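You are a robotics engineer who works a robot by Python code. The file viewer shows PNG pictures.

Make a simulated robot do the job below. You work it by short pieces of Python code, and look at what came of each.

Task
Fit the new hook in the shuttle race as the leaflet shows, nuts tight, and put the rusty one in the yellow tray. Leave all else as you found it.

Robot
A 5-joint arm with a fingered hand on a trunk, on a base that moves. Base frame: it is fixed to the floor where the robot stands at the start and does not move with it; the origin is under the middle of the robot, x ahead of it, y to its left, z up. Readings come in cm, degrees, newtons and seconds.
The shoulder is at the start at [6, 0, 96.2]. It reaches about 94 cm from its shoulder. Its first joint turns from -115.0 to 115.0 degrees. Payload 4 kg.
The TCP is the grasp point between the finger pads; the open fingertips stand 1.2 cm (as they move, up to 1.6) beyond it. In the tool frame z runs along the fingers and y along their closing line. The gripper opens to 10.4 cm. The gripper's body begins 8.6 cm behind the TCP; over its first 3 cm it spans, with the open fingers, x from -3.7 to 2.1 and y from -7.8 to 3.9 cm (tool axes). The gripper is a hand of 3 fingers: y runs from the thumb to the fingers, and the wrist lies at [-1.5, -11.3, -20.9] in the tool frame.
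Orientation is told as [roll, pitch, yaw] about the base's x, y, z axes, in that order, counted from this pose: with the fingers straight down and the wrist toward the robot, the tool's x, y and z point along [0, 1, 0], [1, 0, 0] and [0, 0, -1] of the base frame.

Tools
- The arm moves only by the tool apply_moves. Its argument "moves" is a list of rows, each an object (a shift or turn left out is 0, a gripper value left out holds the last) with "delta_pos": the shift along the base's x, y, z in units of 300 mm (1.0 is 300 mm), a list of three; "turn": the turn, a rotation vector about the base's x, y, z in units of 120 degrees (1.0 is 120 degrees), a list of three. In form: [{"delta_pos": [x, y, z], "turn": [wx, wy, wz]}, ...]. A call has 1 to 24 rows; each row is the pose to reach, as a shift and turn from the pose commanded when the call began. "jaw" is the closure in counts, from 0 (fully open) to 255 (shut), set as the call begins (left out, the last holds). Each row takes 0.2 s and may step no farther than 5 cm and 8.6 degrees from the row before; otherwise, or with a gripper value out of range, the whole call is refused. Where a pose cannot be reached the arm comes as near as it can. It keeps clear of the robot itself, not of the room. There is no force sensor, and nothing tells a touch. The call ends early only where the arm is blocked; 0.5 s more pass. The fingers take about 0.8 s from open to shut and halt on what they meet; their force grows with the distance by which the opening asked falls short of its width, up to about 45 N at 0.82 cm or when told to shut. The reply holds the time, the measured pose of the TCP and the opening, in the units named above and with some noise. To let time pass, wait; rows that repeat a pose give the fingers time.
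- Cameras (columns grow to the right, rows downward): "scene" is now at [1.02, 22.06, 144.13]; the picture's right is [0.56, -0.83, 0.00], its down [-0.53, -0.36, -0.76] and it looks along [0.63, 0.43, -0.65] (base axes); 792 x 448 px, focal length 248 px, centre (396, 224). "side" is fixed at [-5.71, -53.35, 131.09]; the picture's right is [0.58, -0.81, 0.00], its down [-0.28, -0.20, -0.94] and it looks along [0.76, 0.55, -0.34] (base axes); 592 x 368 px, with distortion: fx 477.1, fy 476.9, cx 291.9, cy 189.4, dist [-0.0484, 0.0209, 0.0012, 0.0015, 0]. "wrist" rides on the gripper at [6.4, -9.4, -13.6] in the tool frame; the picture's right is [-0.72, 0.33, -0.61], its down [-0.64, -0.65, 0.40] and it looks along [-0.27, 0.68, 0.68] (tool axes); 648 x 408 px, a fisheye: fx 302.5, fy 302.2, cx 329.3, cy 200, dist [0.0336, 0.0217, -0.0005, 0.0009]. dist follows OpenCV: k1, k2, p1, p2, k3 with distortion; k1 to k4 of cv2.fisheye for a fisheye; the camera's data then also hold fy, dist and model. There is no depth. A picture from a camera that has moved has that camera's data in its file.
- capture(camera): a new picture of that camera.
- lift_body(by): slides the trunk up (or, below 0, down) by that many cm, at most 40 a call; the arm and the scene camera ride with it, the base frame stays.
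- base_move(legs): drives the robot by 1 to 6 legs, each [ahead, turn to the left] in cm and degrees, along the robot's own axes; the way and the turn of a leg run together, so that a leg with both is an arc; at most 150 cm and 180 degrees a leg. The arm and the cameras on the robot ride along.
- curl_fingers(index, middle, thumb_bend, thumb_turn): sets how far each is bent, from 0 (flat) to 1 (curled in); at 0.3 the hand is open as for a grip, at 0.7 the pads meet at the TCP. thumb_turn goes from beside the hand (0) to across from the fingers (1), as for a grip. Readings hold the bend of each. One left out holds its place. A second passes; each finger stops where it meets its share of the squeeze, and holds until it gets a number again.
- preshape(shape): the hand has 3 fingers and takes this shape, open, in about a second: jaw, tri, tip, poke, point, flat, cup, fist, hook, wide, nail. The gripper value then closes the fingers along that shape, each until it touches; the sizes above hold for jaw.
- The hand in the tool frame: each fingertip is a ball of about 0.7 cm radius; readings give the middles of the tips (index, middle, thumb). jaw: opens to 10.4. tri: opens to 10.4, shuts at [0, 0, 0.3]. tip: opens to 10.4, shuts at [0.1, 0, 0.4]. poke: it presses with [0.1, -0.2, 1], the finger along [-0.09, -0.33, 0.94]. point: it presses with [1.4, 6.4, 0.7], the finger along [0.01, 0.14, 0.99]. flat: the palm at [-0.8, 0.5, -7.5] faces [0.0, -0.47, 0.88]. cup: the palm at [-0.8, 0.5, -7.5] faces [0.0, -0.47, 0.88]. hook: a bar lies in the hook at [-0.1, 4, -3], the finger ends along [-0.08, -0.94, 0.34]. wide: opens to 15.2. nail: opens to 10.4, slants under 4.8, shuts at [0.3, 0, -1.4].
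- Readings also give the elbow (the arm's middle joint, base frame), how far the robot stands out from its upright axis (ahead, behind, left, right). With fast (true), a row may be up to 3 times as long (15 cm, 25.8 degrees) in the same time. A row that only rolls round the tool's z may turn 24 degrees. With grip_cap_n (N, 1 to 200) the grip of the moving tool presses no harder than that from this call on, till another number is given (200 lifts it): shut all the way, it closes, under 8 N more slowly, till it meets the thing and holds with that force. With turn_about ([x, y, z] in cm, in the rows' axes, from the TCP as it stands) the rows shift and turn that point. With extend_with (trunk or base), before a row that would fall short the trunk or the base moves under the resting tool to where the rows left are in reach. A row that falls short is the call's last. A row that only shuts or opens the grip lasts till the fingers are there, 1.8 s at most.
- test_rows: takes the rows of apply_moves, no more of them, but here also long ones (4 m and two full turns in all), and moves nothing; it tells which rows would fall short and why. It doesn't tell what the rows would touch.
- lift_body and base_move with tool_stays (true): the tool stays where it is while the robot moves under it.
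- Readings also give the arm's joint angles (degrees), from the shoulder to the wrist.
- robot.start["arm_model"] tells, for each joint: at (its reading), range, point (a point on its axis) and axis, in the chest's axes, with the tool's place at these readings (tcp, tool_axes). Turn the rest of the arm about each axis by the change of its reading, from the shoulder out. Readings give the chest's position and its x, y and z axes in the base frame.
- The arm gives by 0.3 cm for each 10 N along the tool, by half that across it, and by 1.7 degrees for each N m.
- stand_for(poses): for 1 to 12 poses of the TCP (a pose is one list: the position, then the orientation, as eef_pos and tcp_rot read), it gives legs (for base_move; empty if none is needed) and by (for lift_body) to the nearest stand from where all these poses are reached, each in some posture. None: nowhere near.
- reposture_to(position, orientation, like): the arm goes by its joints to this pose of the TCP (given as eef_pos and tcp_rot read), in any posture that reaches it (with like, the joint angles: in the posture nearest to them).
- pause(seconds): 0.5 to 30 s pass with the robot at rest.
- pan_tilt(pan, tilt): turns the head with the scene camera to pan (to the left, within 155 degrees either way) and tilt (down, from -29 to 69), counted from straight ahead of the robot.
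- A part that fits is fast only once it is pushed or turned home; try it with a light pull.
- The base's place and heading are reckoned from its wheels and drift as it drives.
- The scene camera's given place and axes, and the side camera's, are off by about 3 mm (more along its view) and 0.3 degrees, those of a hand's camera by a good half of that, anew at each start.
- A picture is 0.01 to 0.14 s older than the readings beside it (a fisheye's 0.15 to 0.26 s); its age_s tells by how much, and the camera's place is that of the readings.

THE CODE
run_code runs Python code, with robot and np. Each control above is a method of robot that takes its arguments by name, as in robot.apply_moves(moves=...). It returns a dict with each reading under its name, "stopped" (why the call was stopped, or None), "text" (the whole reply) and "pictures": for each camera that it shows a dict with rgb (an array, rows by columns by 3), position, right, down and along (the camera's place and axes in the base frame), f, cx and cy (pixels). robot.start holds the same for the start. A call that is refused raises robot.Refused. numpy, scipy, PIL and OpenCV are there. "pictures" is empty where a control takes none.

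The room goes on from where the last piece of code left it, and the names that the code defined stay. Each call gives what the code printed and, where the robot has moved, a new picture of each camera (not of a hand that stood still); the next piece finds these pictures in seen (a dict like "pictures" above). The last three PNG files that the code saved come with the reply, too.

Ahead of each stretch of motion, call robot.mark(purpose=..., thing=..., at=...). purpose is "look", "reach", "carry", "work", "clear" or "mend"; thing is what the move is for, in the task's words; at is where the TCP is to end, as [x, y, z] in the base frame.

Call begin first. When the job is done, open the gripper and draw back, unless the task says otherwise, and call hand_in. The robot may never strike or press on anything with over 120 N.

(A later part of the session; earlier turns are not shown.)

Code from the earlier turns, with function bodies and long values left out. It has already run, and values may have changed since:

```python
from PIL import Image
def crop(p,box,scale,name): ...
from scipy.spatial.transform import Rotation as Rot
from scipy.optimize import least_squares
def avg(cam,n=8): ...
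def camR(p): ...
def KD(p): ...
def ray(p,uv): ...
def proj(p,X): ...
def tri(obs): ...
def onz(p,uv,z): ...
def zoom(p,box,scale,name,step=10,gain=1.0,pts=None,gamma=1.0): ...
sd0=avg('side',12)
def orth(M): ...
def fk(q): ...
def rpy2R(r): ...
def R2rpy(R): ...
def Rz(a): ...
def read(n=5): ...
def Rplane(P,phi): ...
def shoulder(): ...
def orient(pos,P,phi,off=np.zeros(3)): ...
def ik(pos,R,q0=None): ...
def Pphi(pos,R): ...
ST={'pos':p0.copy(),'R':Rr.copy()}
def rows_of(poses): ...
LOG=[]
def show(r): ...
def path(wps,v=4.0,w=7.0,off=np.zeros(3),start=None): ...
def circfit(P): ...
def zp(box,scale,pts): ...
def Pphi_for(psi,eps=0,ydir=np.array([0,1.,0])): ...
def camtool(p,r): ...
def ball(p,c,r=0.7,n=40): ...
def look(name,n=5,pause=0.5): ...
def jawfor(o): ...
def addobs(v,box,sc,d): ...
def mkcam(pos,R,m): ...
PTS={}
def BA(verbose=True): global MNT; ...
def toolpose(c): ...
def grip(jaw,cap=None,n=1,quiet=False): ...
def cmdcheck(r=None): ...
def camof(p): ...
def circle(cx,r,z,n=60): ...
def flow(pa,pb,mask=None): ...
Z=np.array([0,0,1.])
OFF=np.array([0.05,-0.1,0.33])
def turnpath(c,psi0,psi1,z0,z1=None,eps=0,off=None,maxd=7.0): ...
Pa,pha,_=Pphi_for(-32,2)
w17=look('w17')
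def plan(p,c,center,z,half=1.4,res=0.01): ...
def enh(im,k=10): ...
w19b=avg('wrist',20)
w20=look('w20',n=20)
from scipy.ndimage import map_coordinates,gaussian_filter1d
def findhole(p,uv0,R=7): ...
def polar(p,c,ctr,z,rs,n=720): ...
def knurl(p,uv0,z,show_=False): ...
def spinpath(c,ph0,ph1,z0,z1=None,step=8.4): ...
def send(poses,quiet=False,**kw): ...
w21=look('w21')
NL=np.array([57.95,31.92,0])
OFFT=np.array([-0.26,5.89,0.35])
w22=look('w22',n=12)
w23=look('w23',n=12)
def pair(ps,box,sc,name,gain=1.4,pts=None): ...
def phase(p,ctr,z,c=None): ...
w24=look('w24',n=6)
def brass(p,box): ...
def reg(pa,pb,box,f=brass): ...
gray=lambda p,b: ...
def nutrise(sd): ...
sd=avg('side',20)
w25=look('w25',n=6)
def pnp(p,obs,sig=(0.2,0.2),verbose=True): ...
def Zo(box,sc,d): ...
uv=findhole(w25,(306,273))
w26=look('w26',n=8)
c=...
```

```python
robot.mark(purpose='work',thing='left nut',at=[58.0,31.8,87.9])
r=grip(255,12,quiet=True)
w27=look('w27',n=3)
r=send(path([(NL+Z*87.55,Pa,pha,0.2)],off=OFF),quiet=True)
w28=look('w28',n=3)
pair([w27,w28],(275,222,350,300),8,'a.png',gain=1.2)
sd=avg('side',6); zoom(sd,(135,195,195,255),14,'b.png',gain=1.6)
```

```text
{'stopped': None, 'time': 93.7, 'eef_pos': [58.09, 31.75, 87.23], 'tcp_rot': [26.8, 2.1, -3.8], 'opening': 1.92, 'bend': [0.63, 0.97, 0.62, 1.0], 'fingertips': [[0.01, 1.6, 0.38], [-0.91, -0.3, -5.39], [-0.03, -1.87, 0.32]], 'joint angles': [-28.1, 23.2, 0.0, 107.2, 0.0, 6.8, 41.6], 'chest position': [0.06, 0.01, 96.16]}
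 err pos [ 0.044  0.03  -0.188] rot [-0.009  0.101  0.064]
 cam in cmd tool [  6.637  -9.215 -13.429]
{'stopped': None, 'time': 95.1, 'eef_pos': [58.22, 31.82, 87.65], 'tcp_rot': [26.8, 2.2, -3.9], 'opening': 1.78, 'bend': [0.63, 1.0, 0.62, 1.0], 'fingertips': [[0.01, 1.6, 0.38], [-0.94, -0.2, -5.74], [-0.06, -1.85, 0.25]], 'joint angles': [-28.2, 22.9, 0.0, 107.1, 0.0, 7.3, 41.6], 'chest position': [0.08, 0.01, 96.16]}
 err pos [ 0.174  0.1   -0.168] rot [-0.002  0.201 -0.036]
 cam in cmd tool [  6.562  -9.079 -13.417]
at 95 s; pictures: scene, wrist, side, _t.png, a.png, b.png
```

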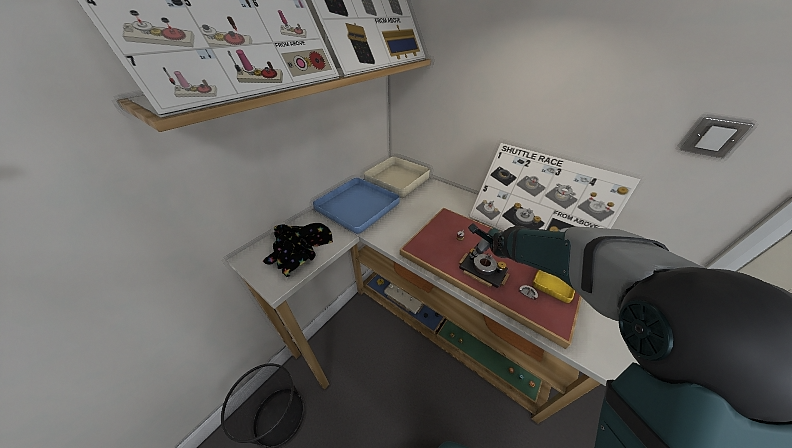

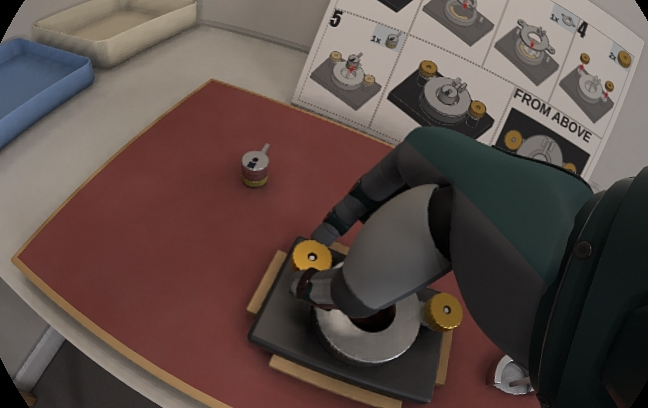

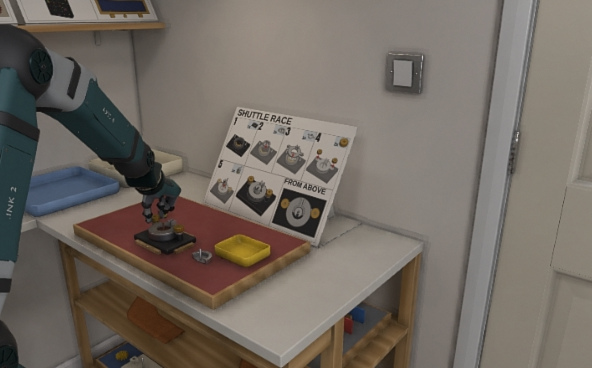

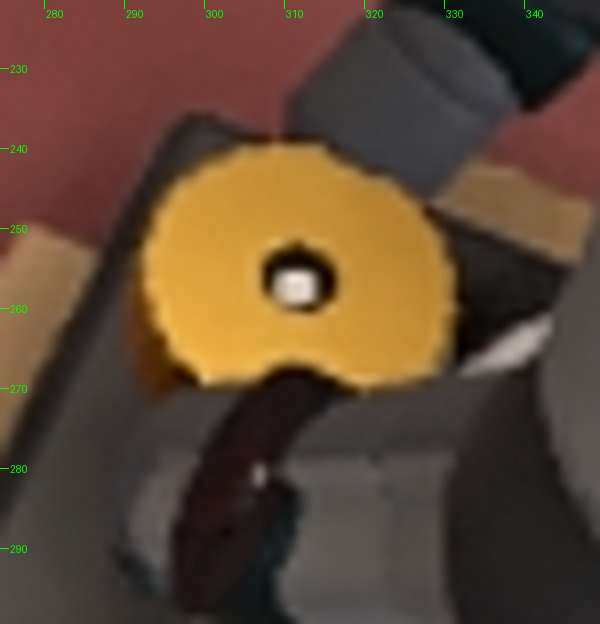

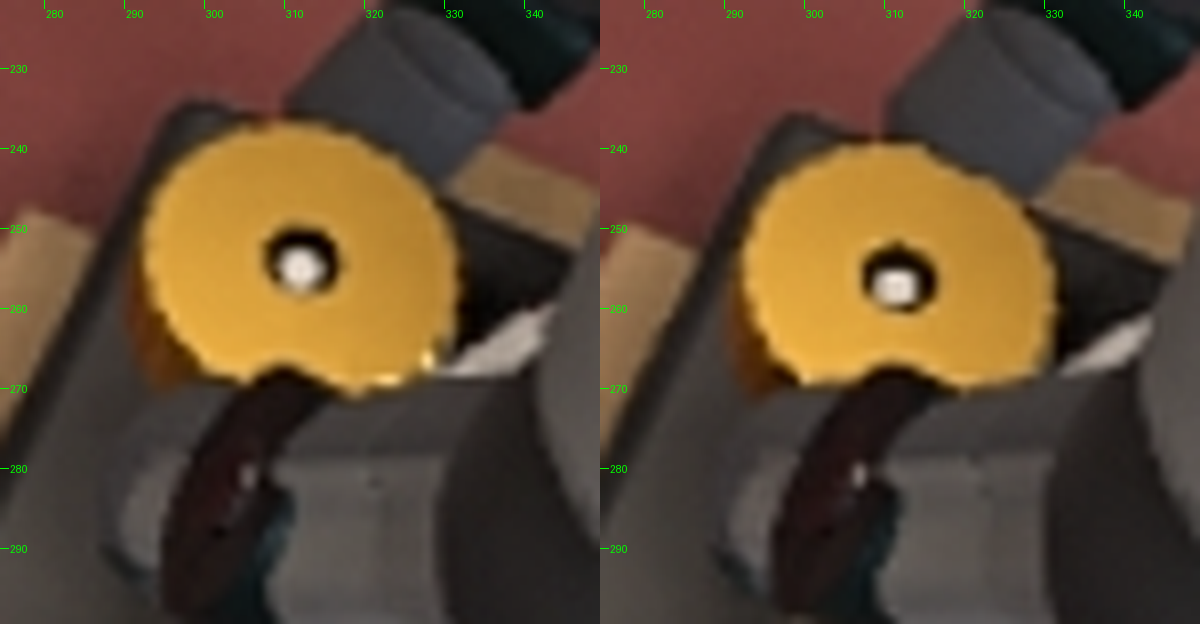

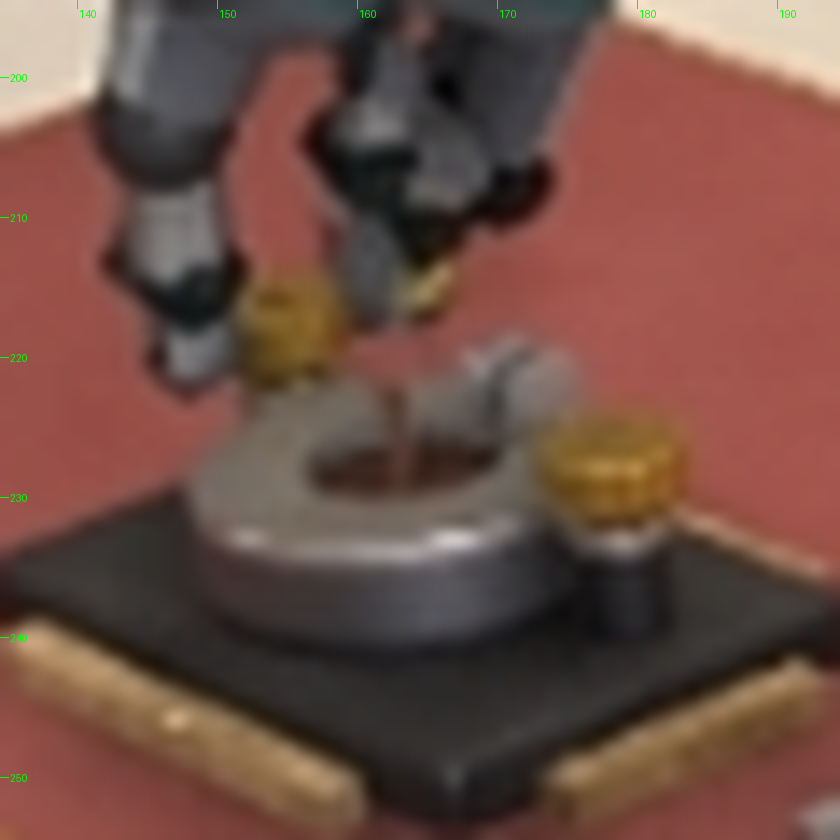

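```python
def rimfit(p,ctr,z,c=None,thr=22,arc=None):
    c=c or camof(p); ctr=np.array(ctr[:2],float); rs=np.linspace(0.75,1.5,76); t=np.linspace(0,2*np.pi,720,endpoint=False)
    for it in range(4):
        P=polar(p,c,ctr,z,rs); y=P[...,1]-P[...,2]; inn=y[:12].mean(0); ok=(y[:12].min(0)>thr)
        ok=gaussian_filter1d(ok*1.,6,mode='wrap')>0.97
        d=-gaussian_filter1d(y,4,axis=0,order=1); d[:15]=0; i=d.argmax(0)
        w=np.clip(d-0.6*d.max(0),0,None)*(np.abs(np.arange(76)[:,None]-i)<10); re=(w*rs[:,None]).sum(0)/(w.sum(0)+1e-9)
        r=least_squares(lambda x:(re-1.14-x[0]*np.cos(t)-x[1]*np.sin(t))[ok],[0,0],loss='soft_l1',f_scale=0.03); ctr=ctr+r.x
    res=(re-gaussian_filter1d(re,12,mode='wrap')); res=np.clip(res,-.04,.04)*ok; F=np.fft.rfft(res)/ok.sum()*2
    return ctr,round(-np.degrees(np.angle(F[24]))/24%15,1),round(abs(F[24]),4),round(np.abs(F[[14,16,32,34]]).mean(),4),ok.mean().round(2),P
rows=[]
for n,p in (('w17',w17),('w20',w20),('w21',w21),('w22',w22),('w23',w23),('w24',w24),('w25',w25),('w26',w26),('w28',w28)):
    o=rimfit(p,NL,87.55); print(n,*o[:-1]); rows.append(np.clip(o[-1][15:60]*(1.2 if n in('w17','w20','w25','w26','w28') else 2),0,255).astype(np.uint8))
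im=Image.fromarray(np.vstack(rows)); im.resize((1440,im.height*2)).save('a.png')
```

```text
w17 [57.949 31.834] 11.6 0.0039 0.0008 1.0
w20 [57.892 31.807] 6.8 0.0051 0.0008 1.0
w21 [57.982 32.075] 11.3 0.003 0.004 0.4
w22 [58.169 32.122] 11.5 0.001 0.0018 0.3
w23 [58.061 32.102] 11.1 0.005 0.0036 0.25
w24 [57.86  31.924] 9.3 0.0011 0.0039 0.4
w25 [57.839 31.945] 9.3 0.0028 0.0014 0.64
w26 [57.848 31.877] 10.3 0.0046 0.0011 1.0
w28 [57.983 31.922] 11.2 0.0034 0.001 0.88
at 95 s; pictures: a.png
```

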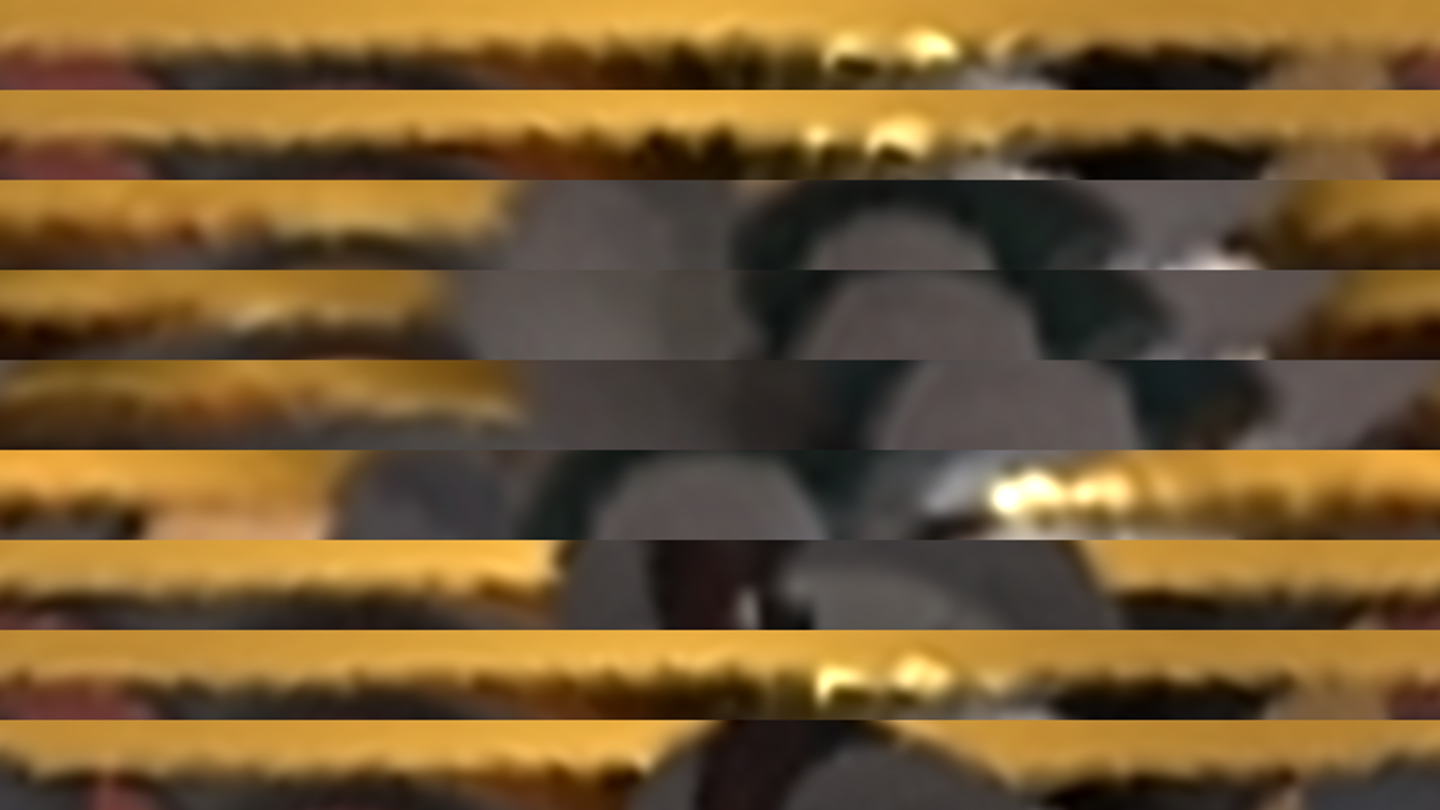

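```python
print(LOG[-1]['eef_pos'])
NL=np.array([57.9,31.9,0])
r=send(path([(NL+Z*87.2,Pa,pha,0.12)],off=OFF),jaw=jawfor(3.2),quiet=True)
r=grip(255,15,quiet=True)
r=send(turnpath(NL,-32,18,87.2,87.25,eps=2,maxd=6),quiet=True)
w29=look('w29',n=10)
pair([w19b,w29],(262,228,332,282),9,'a.png',gain=1.7)
```

```text
[58.23, 31.82, 87.62]
{'stopped': None, 'time': 100.7, 'eef_pos': [58.16, 32.09, 87.49], 'tcp_rot': [-13.6, 2.2, 49.7], 'opening': 1.85, 'bend': [0.64, 1.0, 0.62, 1.0], 'fingertips': [[0.0, 1.5, 0.42], [-0.84, -0.35, -5.93], [0.01, -1.75, 0.3]], 'joint angles': [-31.6, 26.4, 0.0, 96.9, 0.0, 19.8, -22.9], 'chest position': [0.1, 0.11, 96.11]}
 err pos [ 0.209  0.087 -0.089] rot [-0.209  0.063  0.065]
 cam in cmd tool [  6.289  -9.255 -13.509]
at 101 s; pictures: scene, wrist, side, _t.png, a.png
```

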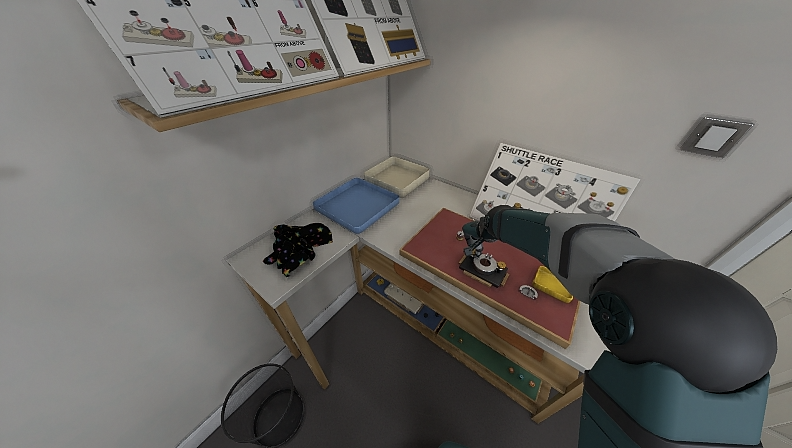

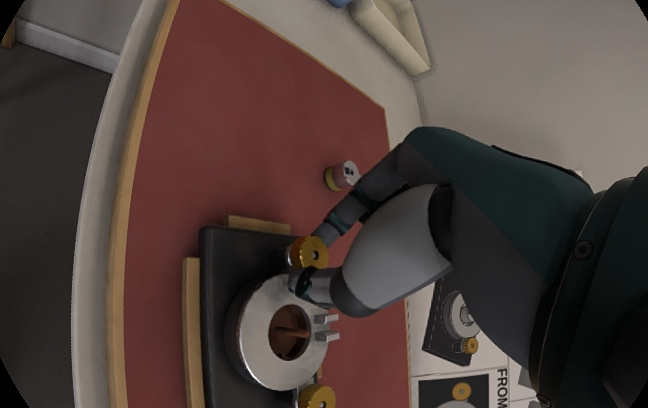

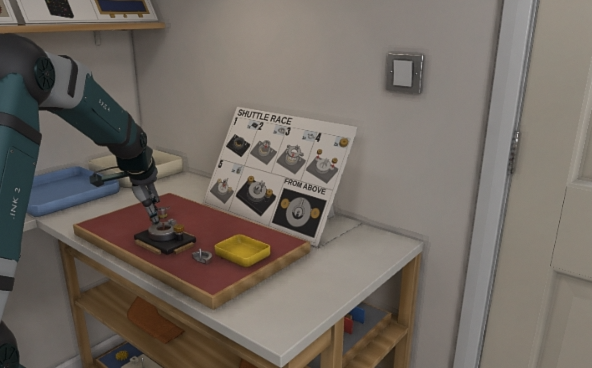

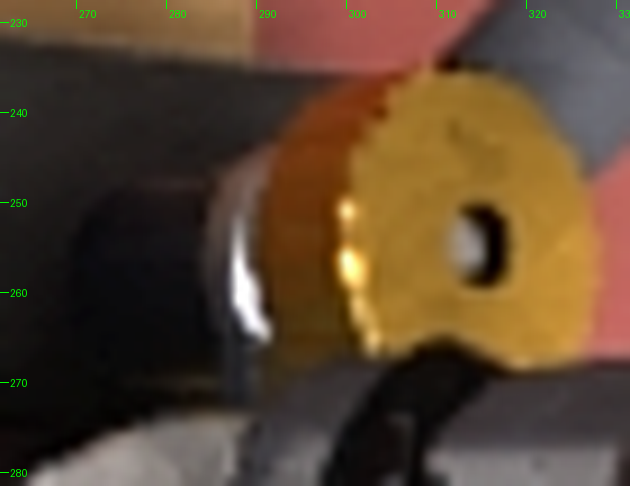

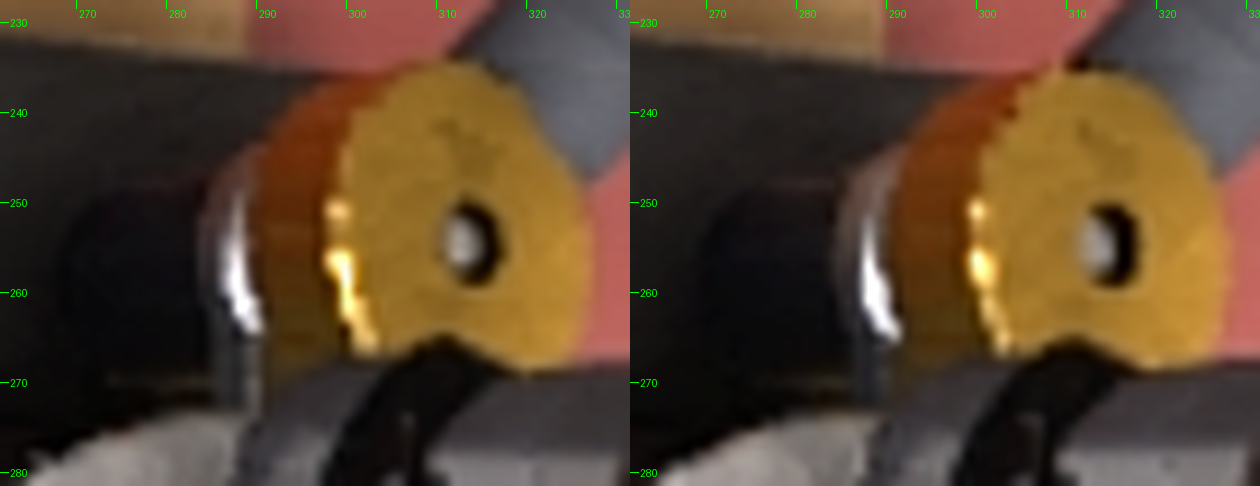

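```python
red=lambda p,b:p['rgb'][b[1]:b[3],b[0]:b[2],0].astype(float)
yel=lambda p,b:(p['rgb'][b[1]:b[3],b[0]:b[2],0].astype(float)-p['rgb'][b[1]:b[3],b[0]:b[2],2])
blu=lambda p,b:p['rgb'][b[1]:b[3],b[0]:b[2],2].astype(float)
def risecmp(a,b):
    for n,box,f in (('ear',(278,243,290,268),gray),('ringedge',(262,270,284,286),gray),('ringhole',(264,300,312,345),gray),('fork',(312,310,340,343),gray),('nutbottom',(286,240,296,266),yel),('nuttopedge',(296,238,304,248),red),('nutfar',(322,250,332,266),brass),('hole',(308,247,322,262),yel),('stud',(308,249,320,260),blu)):
        print(n,reg(a,b,box,f))
risecmp(w19b,w29)
c=camof(w29); print(proj(c,NL+Z*88.5)-proj(c,NL+Z*87.5))
```

```text
ear [0.422 0.152]
ringedge [0.459 0.001]
ringhole [ 0.016 -0.022]
fork [-0.135  0.159]
nutbottom [0.88  0.787]
nuttopedge [1.432 0.52 ]
nutfar [ 0.853 -0.033]
hole [0.928 0.327]
stud [0.578 0.252]
[13.036 -1.757]
at 101 s; pictures: none, as the robot has not moved
```

```python
def psi_now():
    y=Rz(-Pphi(ST['pos'],ST['R'])[2])@ST['R'][:,1]; return np.degrees(np.arctan2(y[1],y[0]))
def zpinch(): return (ST['pos']+ST['R']@OFF)[2]
def stroke(c,a,b,z,dz=0.05,cap=15,eps=2,op=3.3,maxd=7):
    "open, wind to a, close, turn to b"
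    cur=(ST['pos'].copy(),ST['R'].copy())
    send([cur,cur]+turnpath(c,psi_now(),a,zpinch(),z,eps=eps,maxd=8.3),jaw=jawfor(op),quiet=True)
    r1=grip(255,cap,quiet=True)
    r2=send(turnpath(c,a,b,z,z+dz,eps=eps,maxd=maxd),quiet=True)
    print('opening',r1['opening'],r2['opening'],'err',np.array(r2['eef_pos'])-ST['pos'],'t',r2['time'])
stroke(NL,-38,18,87.2)
stroke(NL,-38,18,87.23)
w30=look('w30',n=8)
risecmp(w29,w30)
pair([w29,w30],(262,228,332,282),9,'a.png',gain=1.7)
```

```text
opening 1.91 1.84 err [ 0.139  0.147 -0.049] t 108.6
opening 1.84 1.84 err [ 0.119  0.147 -0.049] t 116.5
{'stopped': None, 'time': 117.0, 'eef_pos': [58.06, 32.16, 87.54], 'tcp_rot': [-13.5, 1.8, 49.4], 'opening': 1.84, 'bend': [0.64, 1.0, 0.62, 1.0], 'fingertips': [[-0.06, 1.51, 0.49], [-0.84, -0.28, -5.77], [0.0, -1.78, 0.28]], 'joint angles': [-31.7, 26.2, 0.0, 97.2, 0.0, 19.3, -22.6], 'chest position': [0.04, 0.14, 96.11]}
 err pos [ 0.109  0.157 -0.069] rot [ 0.16  -0.12  -0.238]
 cam in cmd tool [  6.359  -9.221 -13.568]
ear [1.178 1.892]
ringedge [0.025 2.367]
ringhole [1.558 1.366]
fork [1.214 1.011]
nutbottom [1.202 1.764]
nuttopedge [1.428 1.564]
nutfar [1.288 0.933]
hole [1.136 1.654]
stud [0.838 1.536]
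at 117 s; pictures: scene, wrist, side, _t.png, a.png
```

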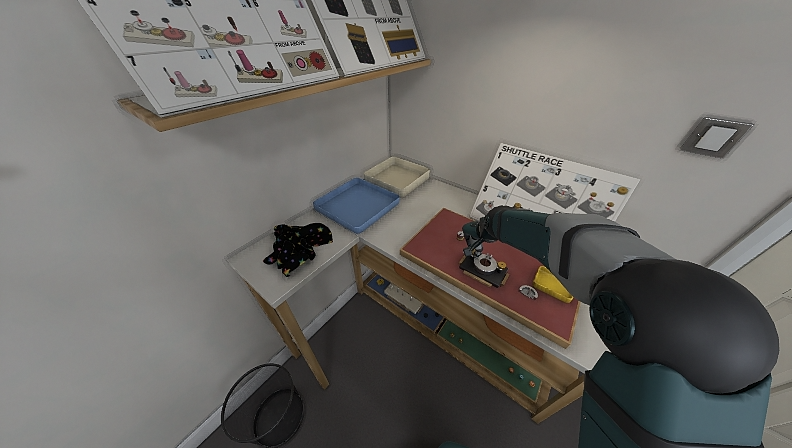

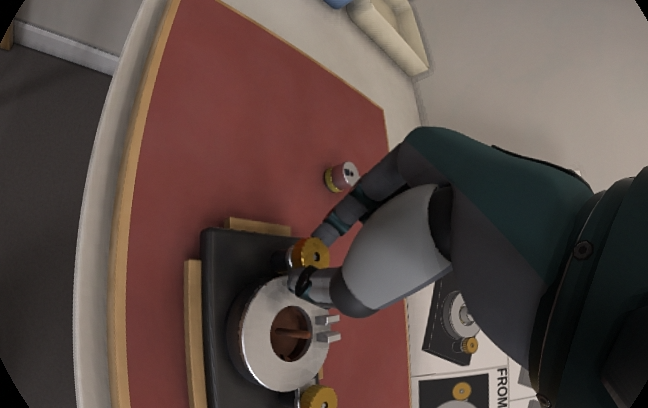

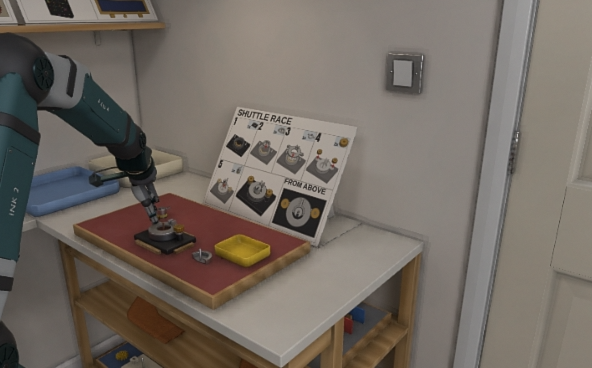

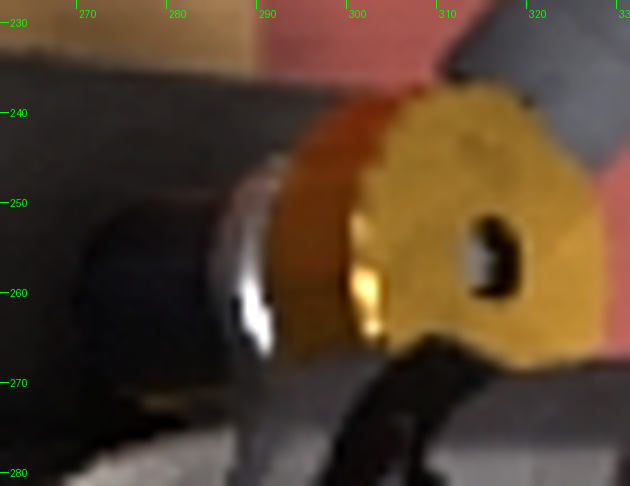

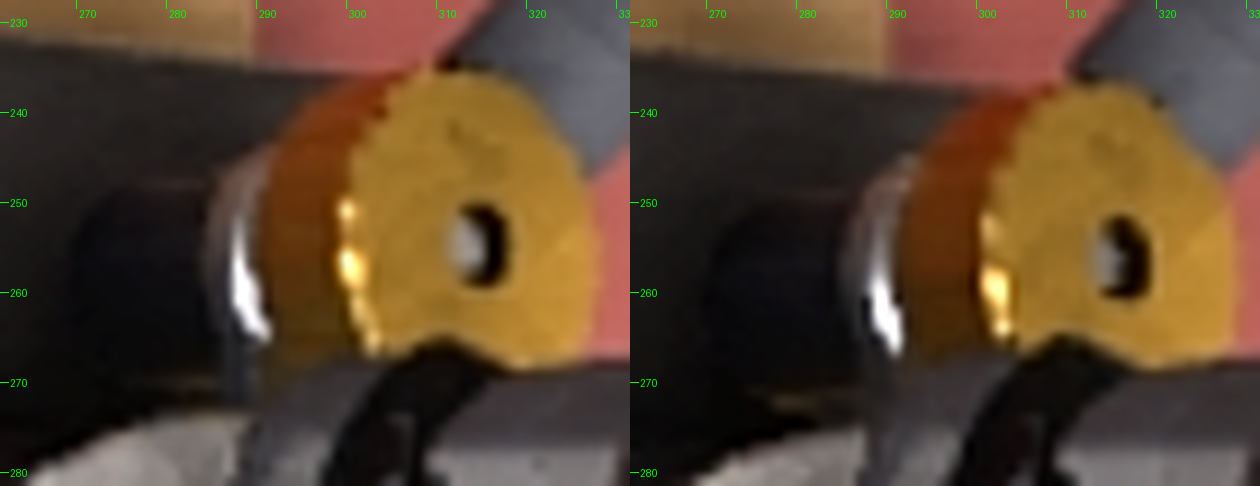

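```python
robot.mark(purpose='reach',thing='left nut',at=[58,32,90])
cur=(ST['pos'].copy(),ST['R'].copy())
r=send([cur]+path([(NL+Z*89,None,None,1.0),(NL+Z*93.5,25,0,1.2)],off=OFF),jaw=jawfor(3.4),quiet=True)
r=robot.curl_fingers(index=0.8,middle=0.8,thumb_bend=0.38,thumb_turn=1.0); show(r)
w31=look('w31',n=4)
ab=lambda f:np.array([[t[0],0.799*t[1]-0.602*t[2],0.602*t[1]+0.799*t[2]] for t in f])
print(ab(w31['r']['fingertips']))
cT=mkcam(np.zeros(3),np.eye(3),MNT)
zoom(w31,(240,130,440,370),4.5,'a.png',gain=1.8,pts=np.vstack([ball(cT,c) for c in w31['r']['fingertips']]))
sd=avg('side',6); zoom(sd,(115,160,205,250),10,'b.png',gain=1.6)
```

```text
{'stopped': None, 'time': 120.8, 'eef_pos': [58.06, 32.06, 93.75], 'tcp_rot': [0.0, 12.0, 30.2], 'opening': 2.94, 'bend': [0.77, 0.89, 0.39, 0.99], 'fingertips': [[0.45, -0.68, -0.84], [-0.93, -0.86, -3.78], [0.0, -4.96, 0.25]], 'joint angles': [-30.2, 28.6, 0.0, 79.7, 0.0, 46.6, 0.0], 'chest position': [0.04, 0.14, 96.11]}
 err pos [-0.009  0.12  -0.052] rot [-0.     0.001  0.057]
{'stopped': None, 'time': 121.3, 'eef_pos': [58.06, 32.06, 93.75], 'tcp_rot': [0.0, 12.0, 30.2], 'opening': 2.72, 'bend': [0.79, 0.87, 0.39, 0.99], 'fingertips': [[0.49, -1.13, -1.25], [-0.94, -1.05, -3.27], [0.0, -4.96, 0.25]], 'joint angles': [-30.2, 28.6, 0.0, 79.7, 0.0, 46.6, 0.0], 'chest position': [0.04, 0.14, 96.11]}
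 err pos [-0.009  0.12  -0.052] rot [-0.     0.001  0.057]
 cam in cmd tool [  6.467  -9.302 -13.663]
[[ 0.49  -0.15  -1.679]
 [-0.94   1.13  -3.245]
 [ 0.    -4.114 -2.786]]
at 121 s; pictures: scene, wrist, side, a.png, b.png
```

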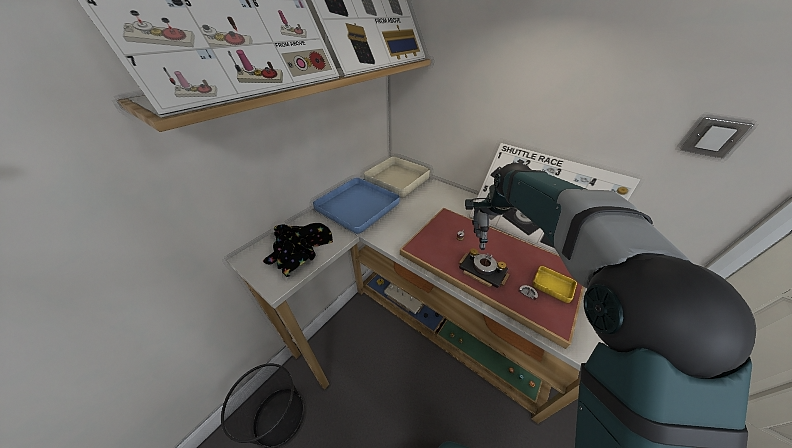

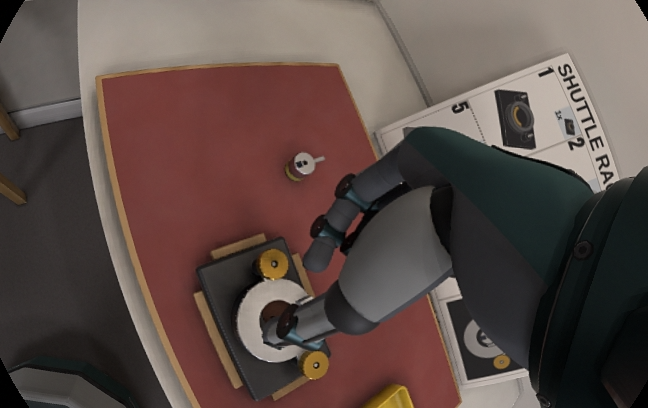

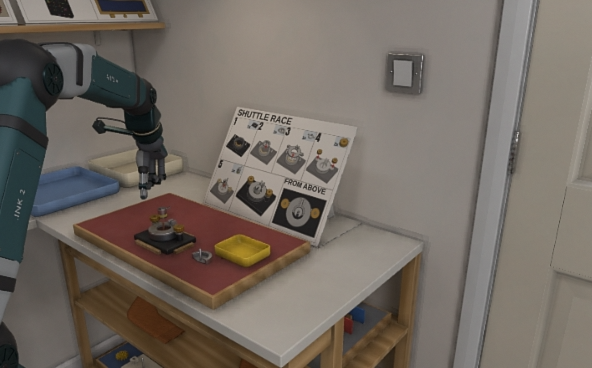

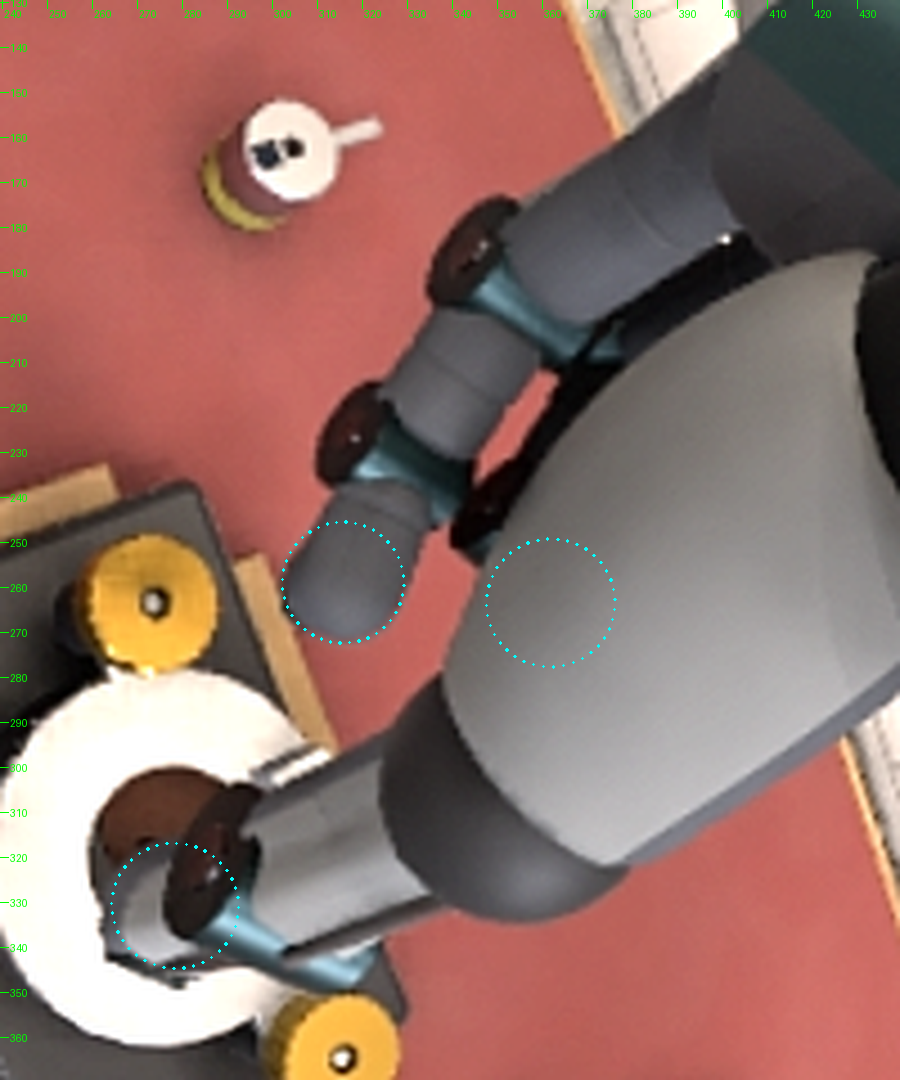

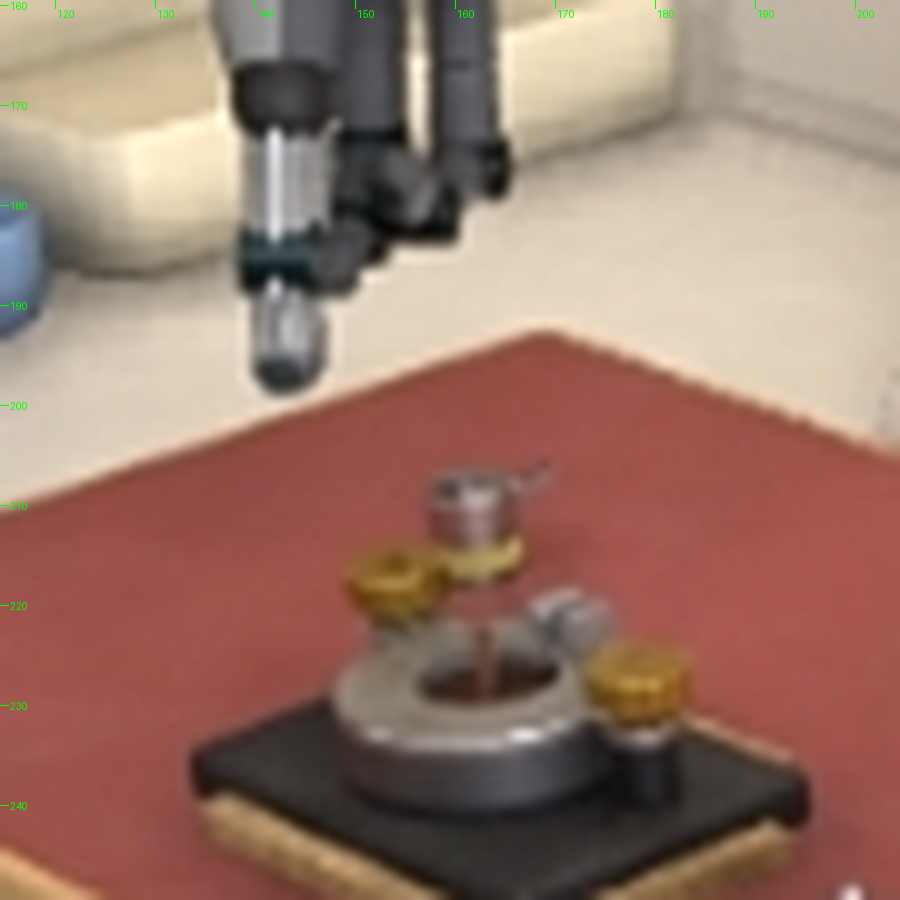

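```python
def onx(c,uv,x):
    d=ray(c,uv); return c['position']+d*(x-c['position'][0])/d[0]
for x in (1.15,1.3):
    J=[onx(cT,zp((240,130),4.5,uv),x) for uv in ((352,434),(472,250))]; print(x,J,ab(J))
th=onx(cT,zp((240,130),4.5,(210,865)),0.9); print('thumb IP',th,ab([th]))
sd=avg('side',10); nutrise(sd)
ctr=onz(camof(w31),findhole(w31,(273.5,263.5),5.5),87.62); print(ctr,phase(w31,ctr,87.62))
```

```text
1.15 [array([ 1.15 ,  0.786, -1.104]), array([ 1.15 ,  3.784, -2.031])] [[ 1.15   1.293 -0.409]
 [ 1.15   4.246  0.655]]
1.3 [array([ 1.3  ,  0.478, -1.475]), array([ 1.3  ,  3.386, -2.374])] [[ 1.3    1.27  -0.891]
 [ 1.3    4.134  0.141]]
thumb IP [ 0.9   -5.198 -2.077] [[ 0.9   -2.903 -4.789]]
L [-0.455 -0.19 ] R [-0.33  -0.019] race [-0.405  0.096] tray [-0.04  -0.064]
Traceback (most recent call last):
  File "code57", line 8, in <module>
    ctr=onz(camof(w31),findhole(w31,(273.5,263.5),5.5),87.62); print(ctr,phase(w31,ctr,87.62))
                       ~~~~~~~~^^^^^^^^^^^^^^^^^^^^^^^
  File "code41", line 7, in findhole
    us=np.arange(int(u0)-R-2,int(u0)+R+3); vs=np.arange(int(v0)-R-2,int(v0)+R+3); sub=a[np.ix_(vs,us)]
                                                                                      ~^^^^^^^^^^^^^^^
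IndexError: arrays used as indices must be of integer (or boolean) type
at 121 s; pictures: none, as the robot has not moved
```

```python
r=robot.preshape(shape='tip')
NL=np.array([57.93,31.88,0])
Pa,pha,_=Pphi_for(-38,4)
r=send(path([(NL+Z*90,Pa,pha,2),(NL+Z*87.25,Pa,pha,1.0)],off=OFF),jaw=jawfor(3.3),quiet=True)
robot.mark(purpose='work',thing='left nut',at=[58.0,32,87.6])
w32=look('w32',n=5)
r=grip(255,15,quiet=True)
r=send(turnpath(NL,-38,32,87.25,87.35,eps=4,maxd=7),quiet=True)
w33=look('w33',n=8)
pair([w32,w33],(262,218,342,298),8,'a.png',gain=1.5)
sd=avg('side',6); zoom(sd,(125,185,195,255),12,'b.png',gain=1.6)
```

```text
{'stopped': None, 'time': 125.3, 'eef_pos': [58.12, 31.74, 87.42], 'tcp_rot': [32.6, 4.1, -10.2], 'opening': 3.36, 'bend': [0.57, 0.93, 0.56, 1.0], 'fingertips': [[-0.01, 2.27, 0.4], [-0.85, -0.39, -4.66], [-0.02, -2.33, 0.33]], 'joint angles': [-27.9, 22.5, 0.0, 109.7, 0.0, 3.5, 50.3], 'chest position': [0.04, 0.13, 96.11]}
 err pos [ 0.113  0.098 -0.073] rot [-0.164  0.131 -0.081]
 cam in cmd tool [  6.605  -9.187 -13.532]
{'stopped': None, 'time': 131.0, 'eef_pos': [58.05, 32.3, 87.67], 'tcp_rot': [-25.4, 3.9, 64.6], 'opening': 1.91, 'bend': [0.64, 1.0, 0.62, 1.0], 'fingertips': [[0.01, 1.5, 0.44], [-0.86, -0.37, -5.86], [-0.05, -1.77, 0.18]], 'joint angles': [-32.9, 24.7, 0.0, 100.8, 0.0, 14.0, -41.3], 'chest position': [0.07, 0.15, 96.11]}
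 err pos [0.156 0.268 0.008] rot [ 0.129  0.038 -0.248]
 cam in cmd tool [  6.399  -9.146 -13.524]
at 131 s; pictures: scene, wrist, side, _t.png, a.png, b.png
```

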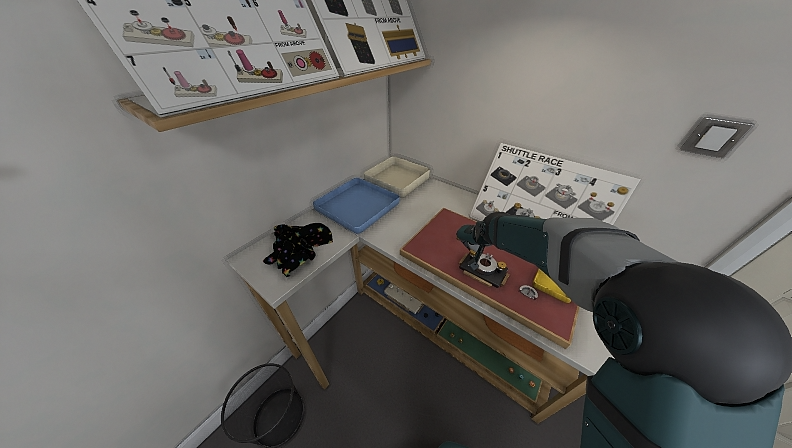

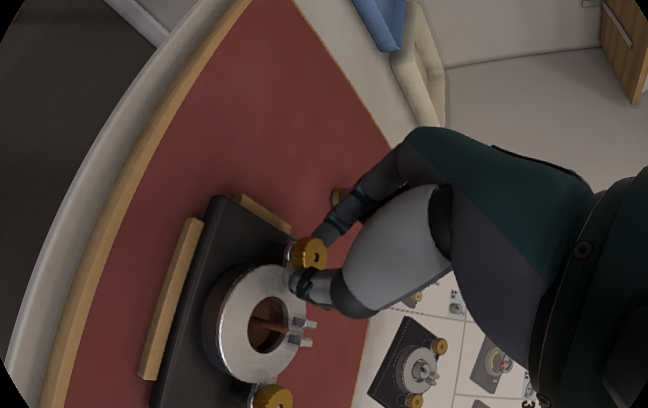

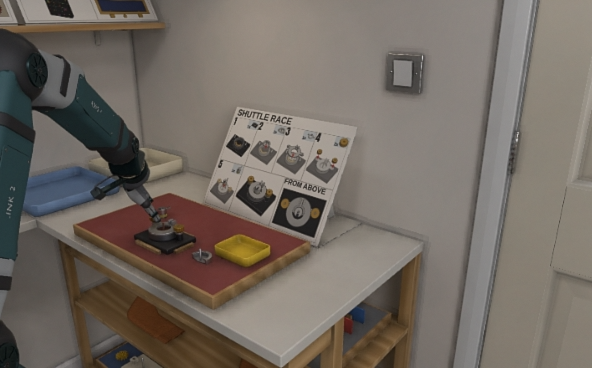

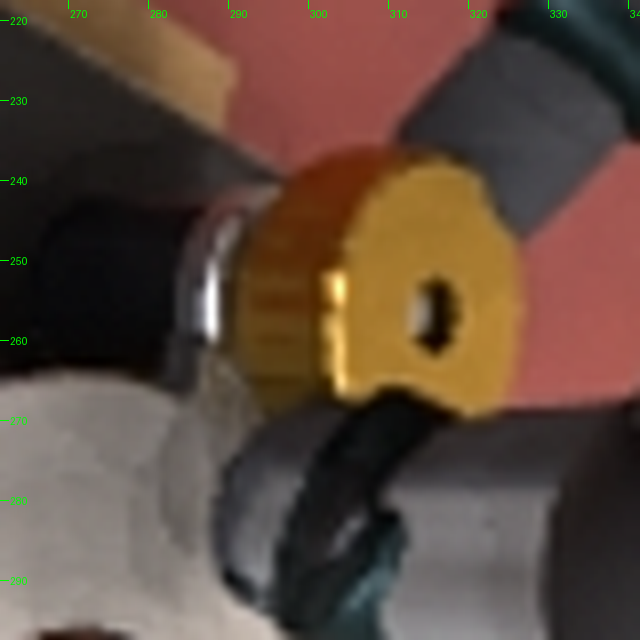

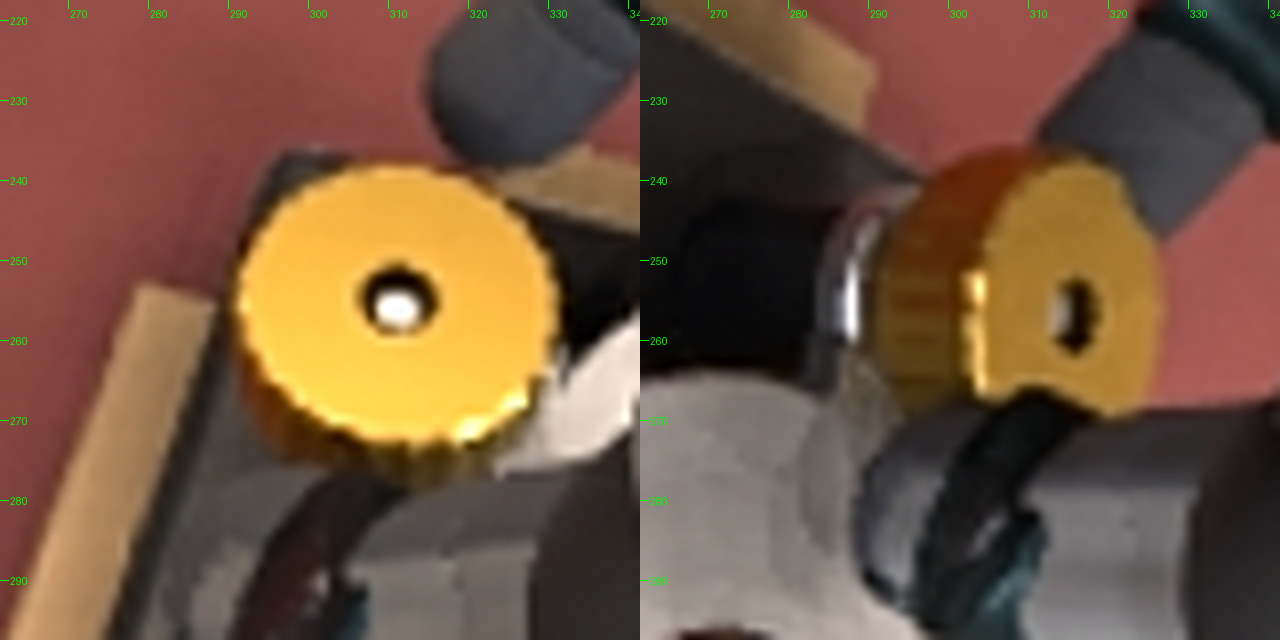

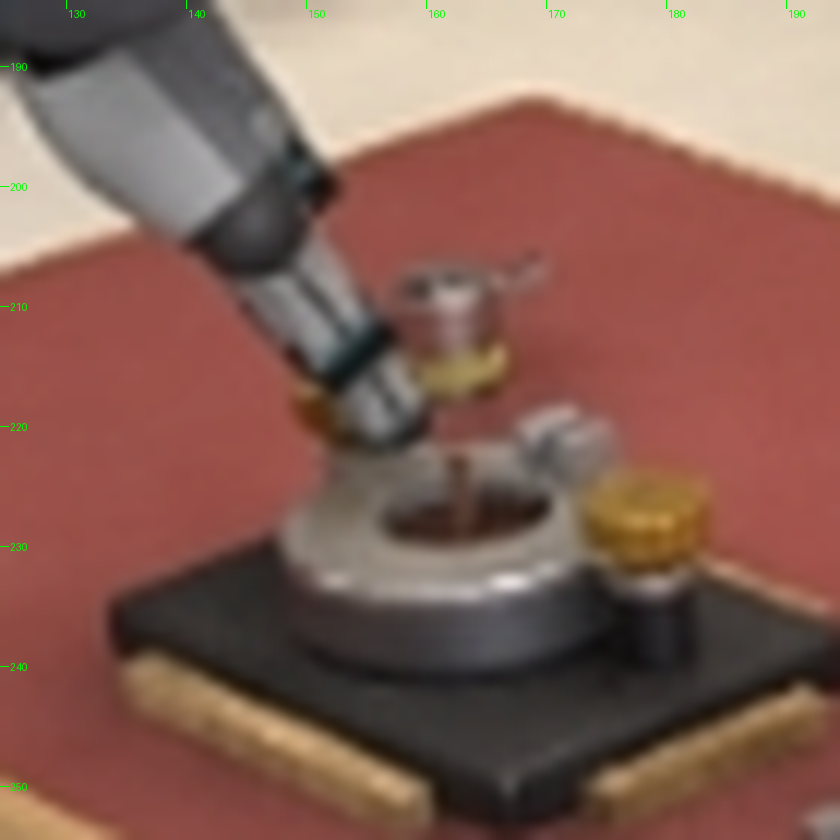

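```python
NL=np.array([57.9,31.85,0])
stroke(NL,-38,32,87.2,dz=0.04,eps=3)
w34=look('w34',n=5)
stroke(NL,-38,32,87.22,dz=0.04,eps=3)
w35=look('w35',n=5)
pair([w33,w34,w35],(275,228,335,288),7.5,'a.png',gain=1.7)
```

```text
opening 1.92 1.84 err [ 0.122  0.172 -0.173] t 139.8
{'stopped': None, 'time': 140.3, 'eef_pos': [57.99, 32.18, 87.38], 'tcp_rot': [-26.3, 3.0, 64.8], 'opening': 1.84, 'bend': [0.64, 1.0, 0.62, 1.0], 'fingertips': [[0.03, 1.49, 0.39], [-0.76, -0.32, -5.92], [0.07, -1.79, 0.31]], 'joint angles': [-32.9, 24.4, 0.0, 102.1, 0.0, 11.8, -41.4], 'chest position': [0.06, 0.14, 96.11]}
 err pos [ 0.132  0.182 -0.173] rot [-0.06  -0.128 -0.03 ]
 cam in cmd tool [  6.383  -9.188 -13.585]
opening 1.89 1.72 err [0.192 0.182 0.047] t 149.1
{'stopped': None, 'time': 149.6, 'eef_pos': [58.05, 32.18, 87.62], 'tcp_rot': [-26.0, 2.9, 64.6], 'opening': 1.72, 'bend': [0.63, 1.0, 0.62, 1.0], 'fingertips': [[-0.01, 1.41, 0.41], [-0.77, -0.15, -5.84], [0.12, -1.88, 0.31]], 'joint angles': [-32.9, 24.4, 0.0, 101.9, 0.0, 12.0, -41.2], 'chest position': [0.05, 0.14, 96.11]}
 err pos [0.192 0.182 0.047] rot [ 0.158  0.1   -0.245]
 cam in cmd tool [  6.343  -9.034 -13.474]
at 150 s; pictures: scene, wrist, side, _t.png, a.png
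```

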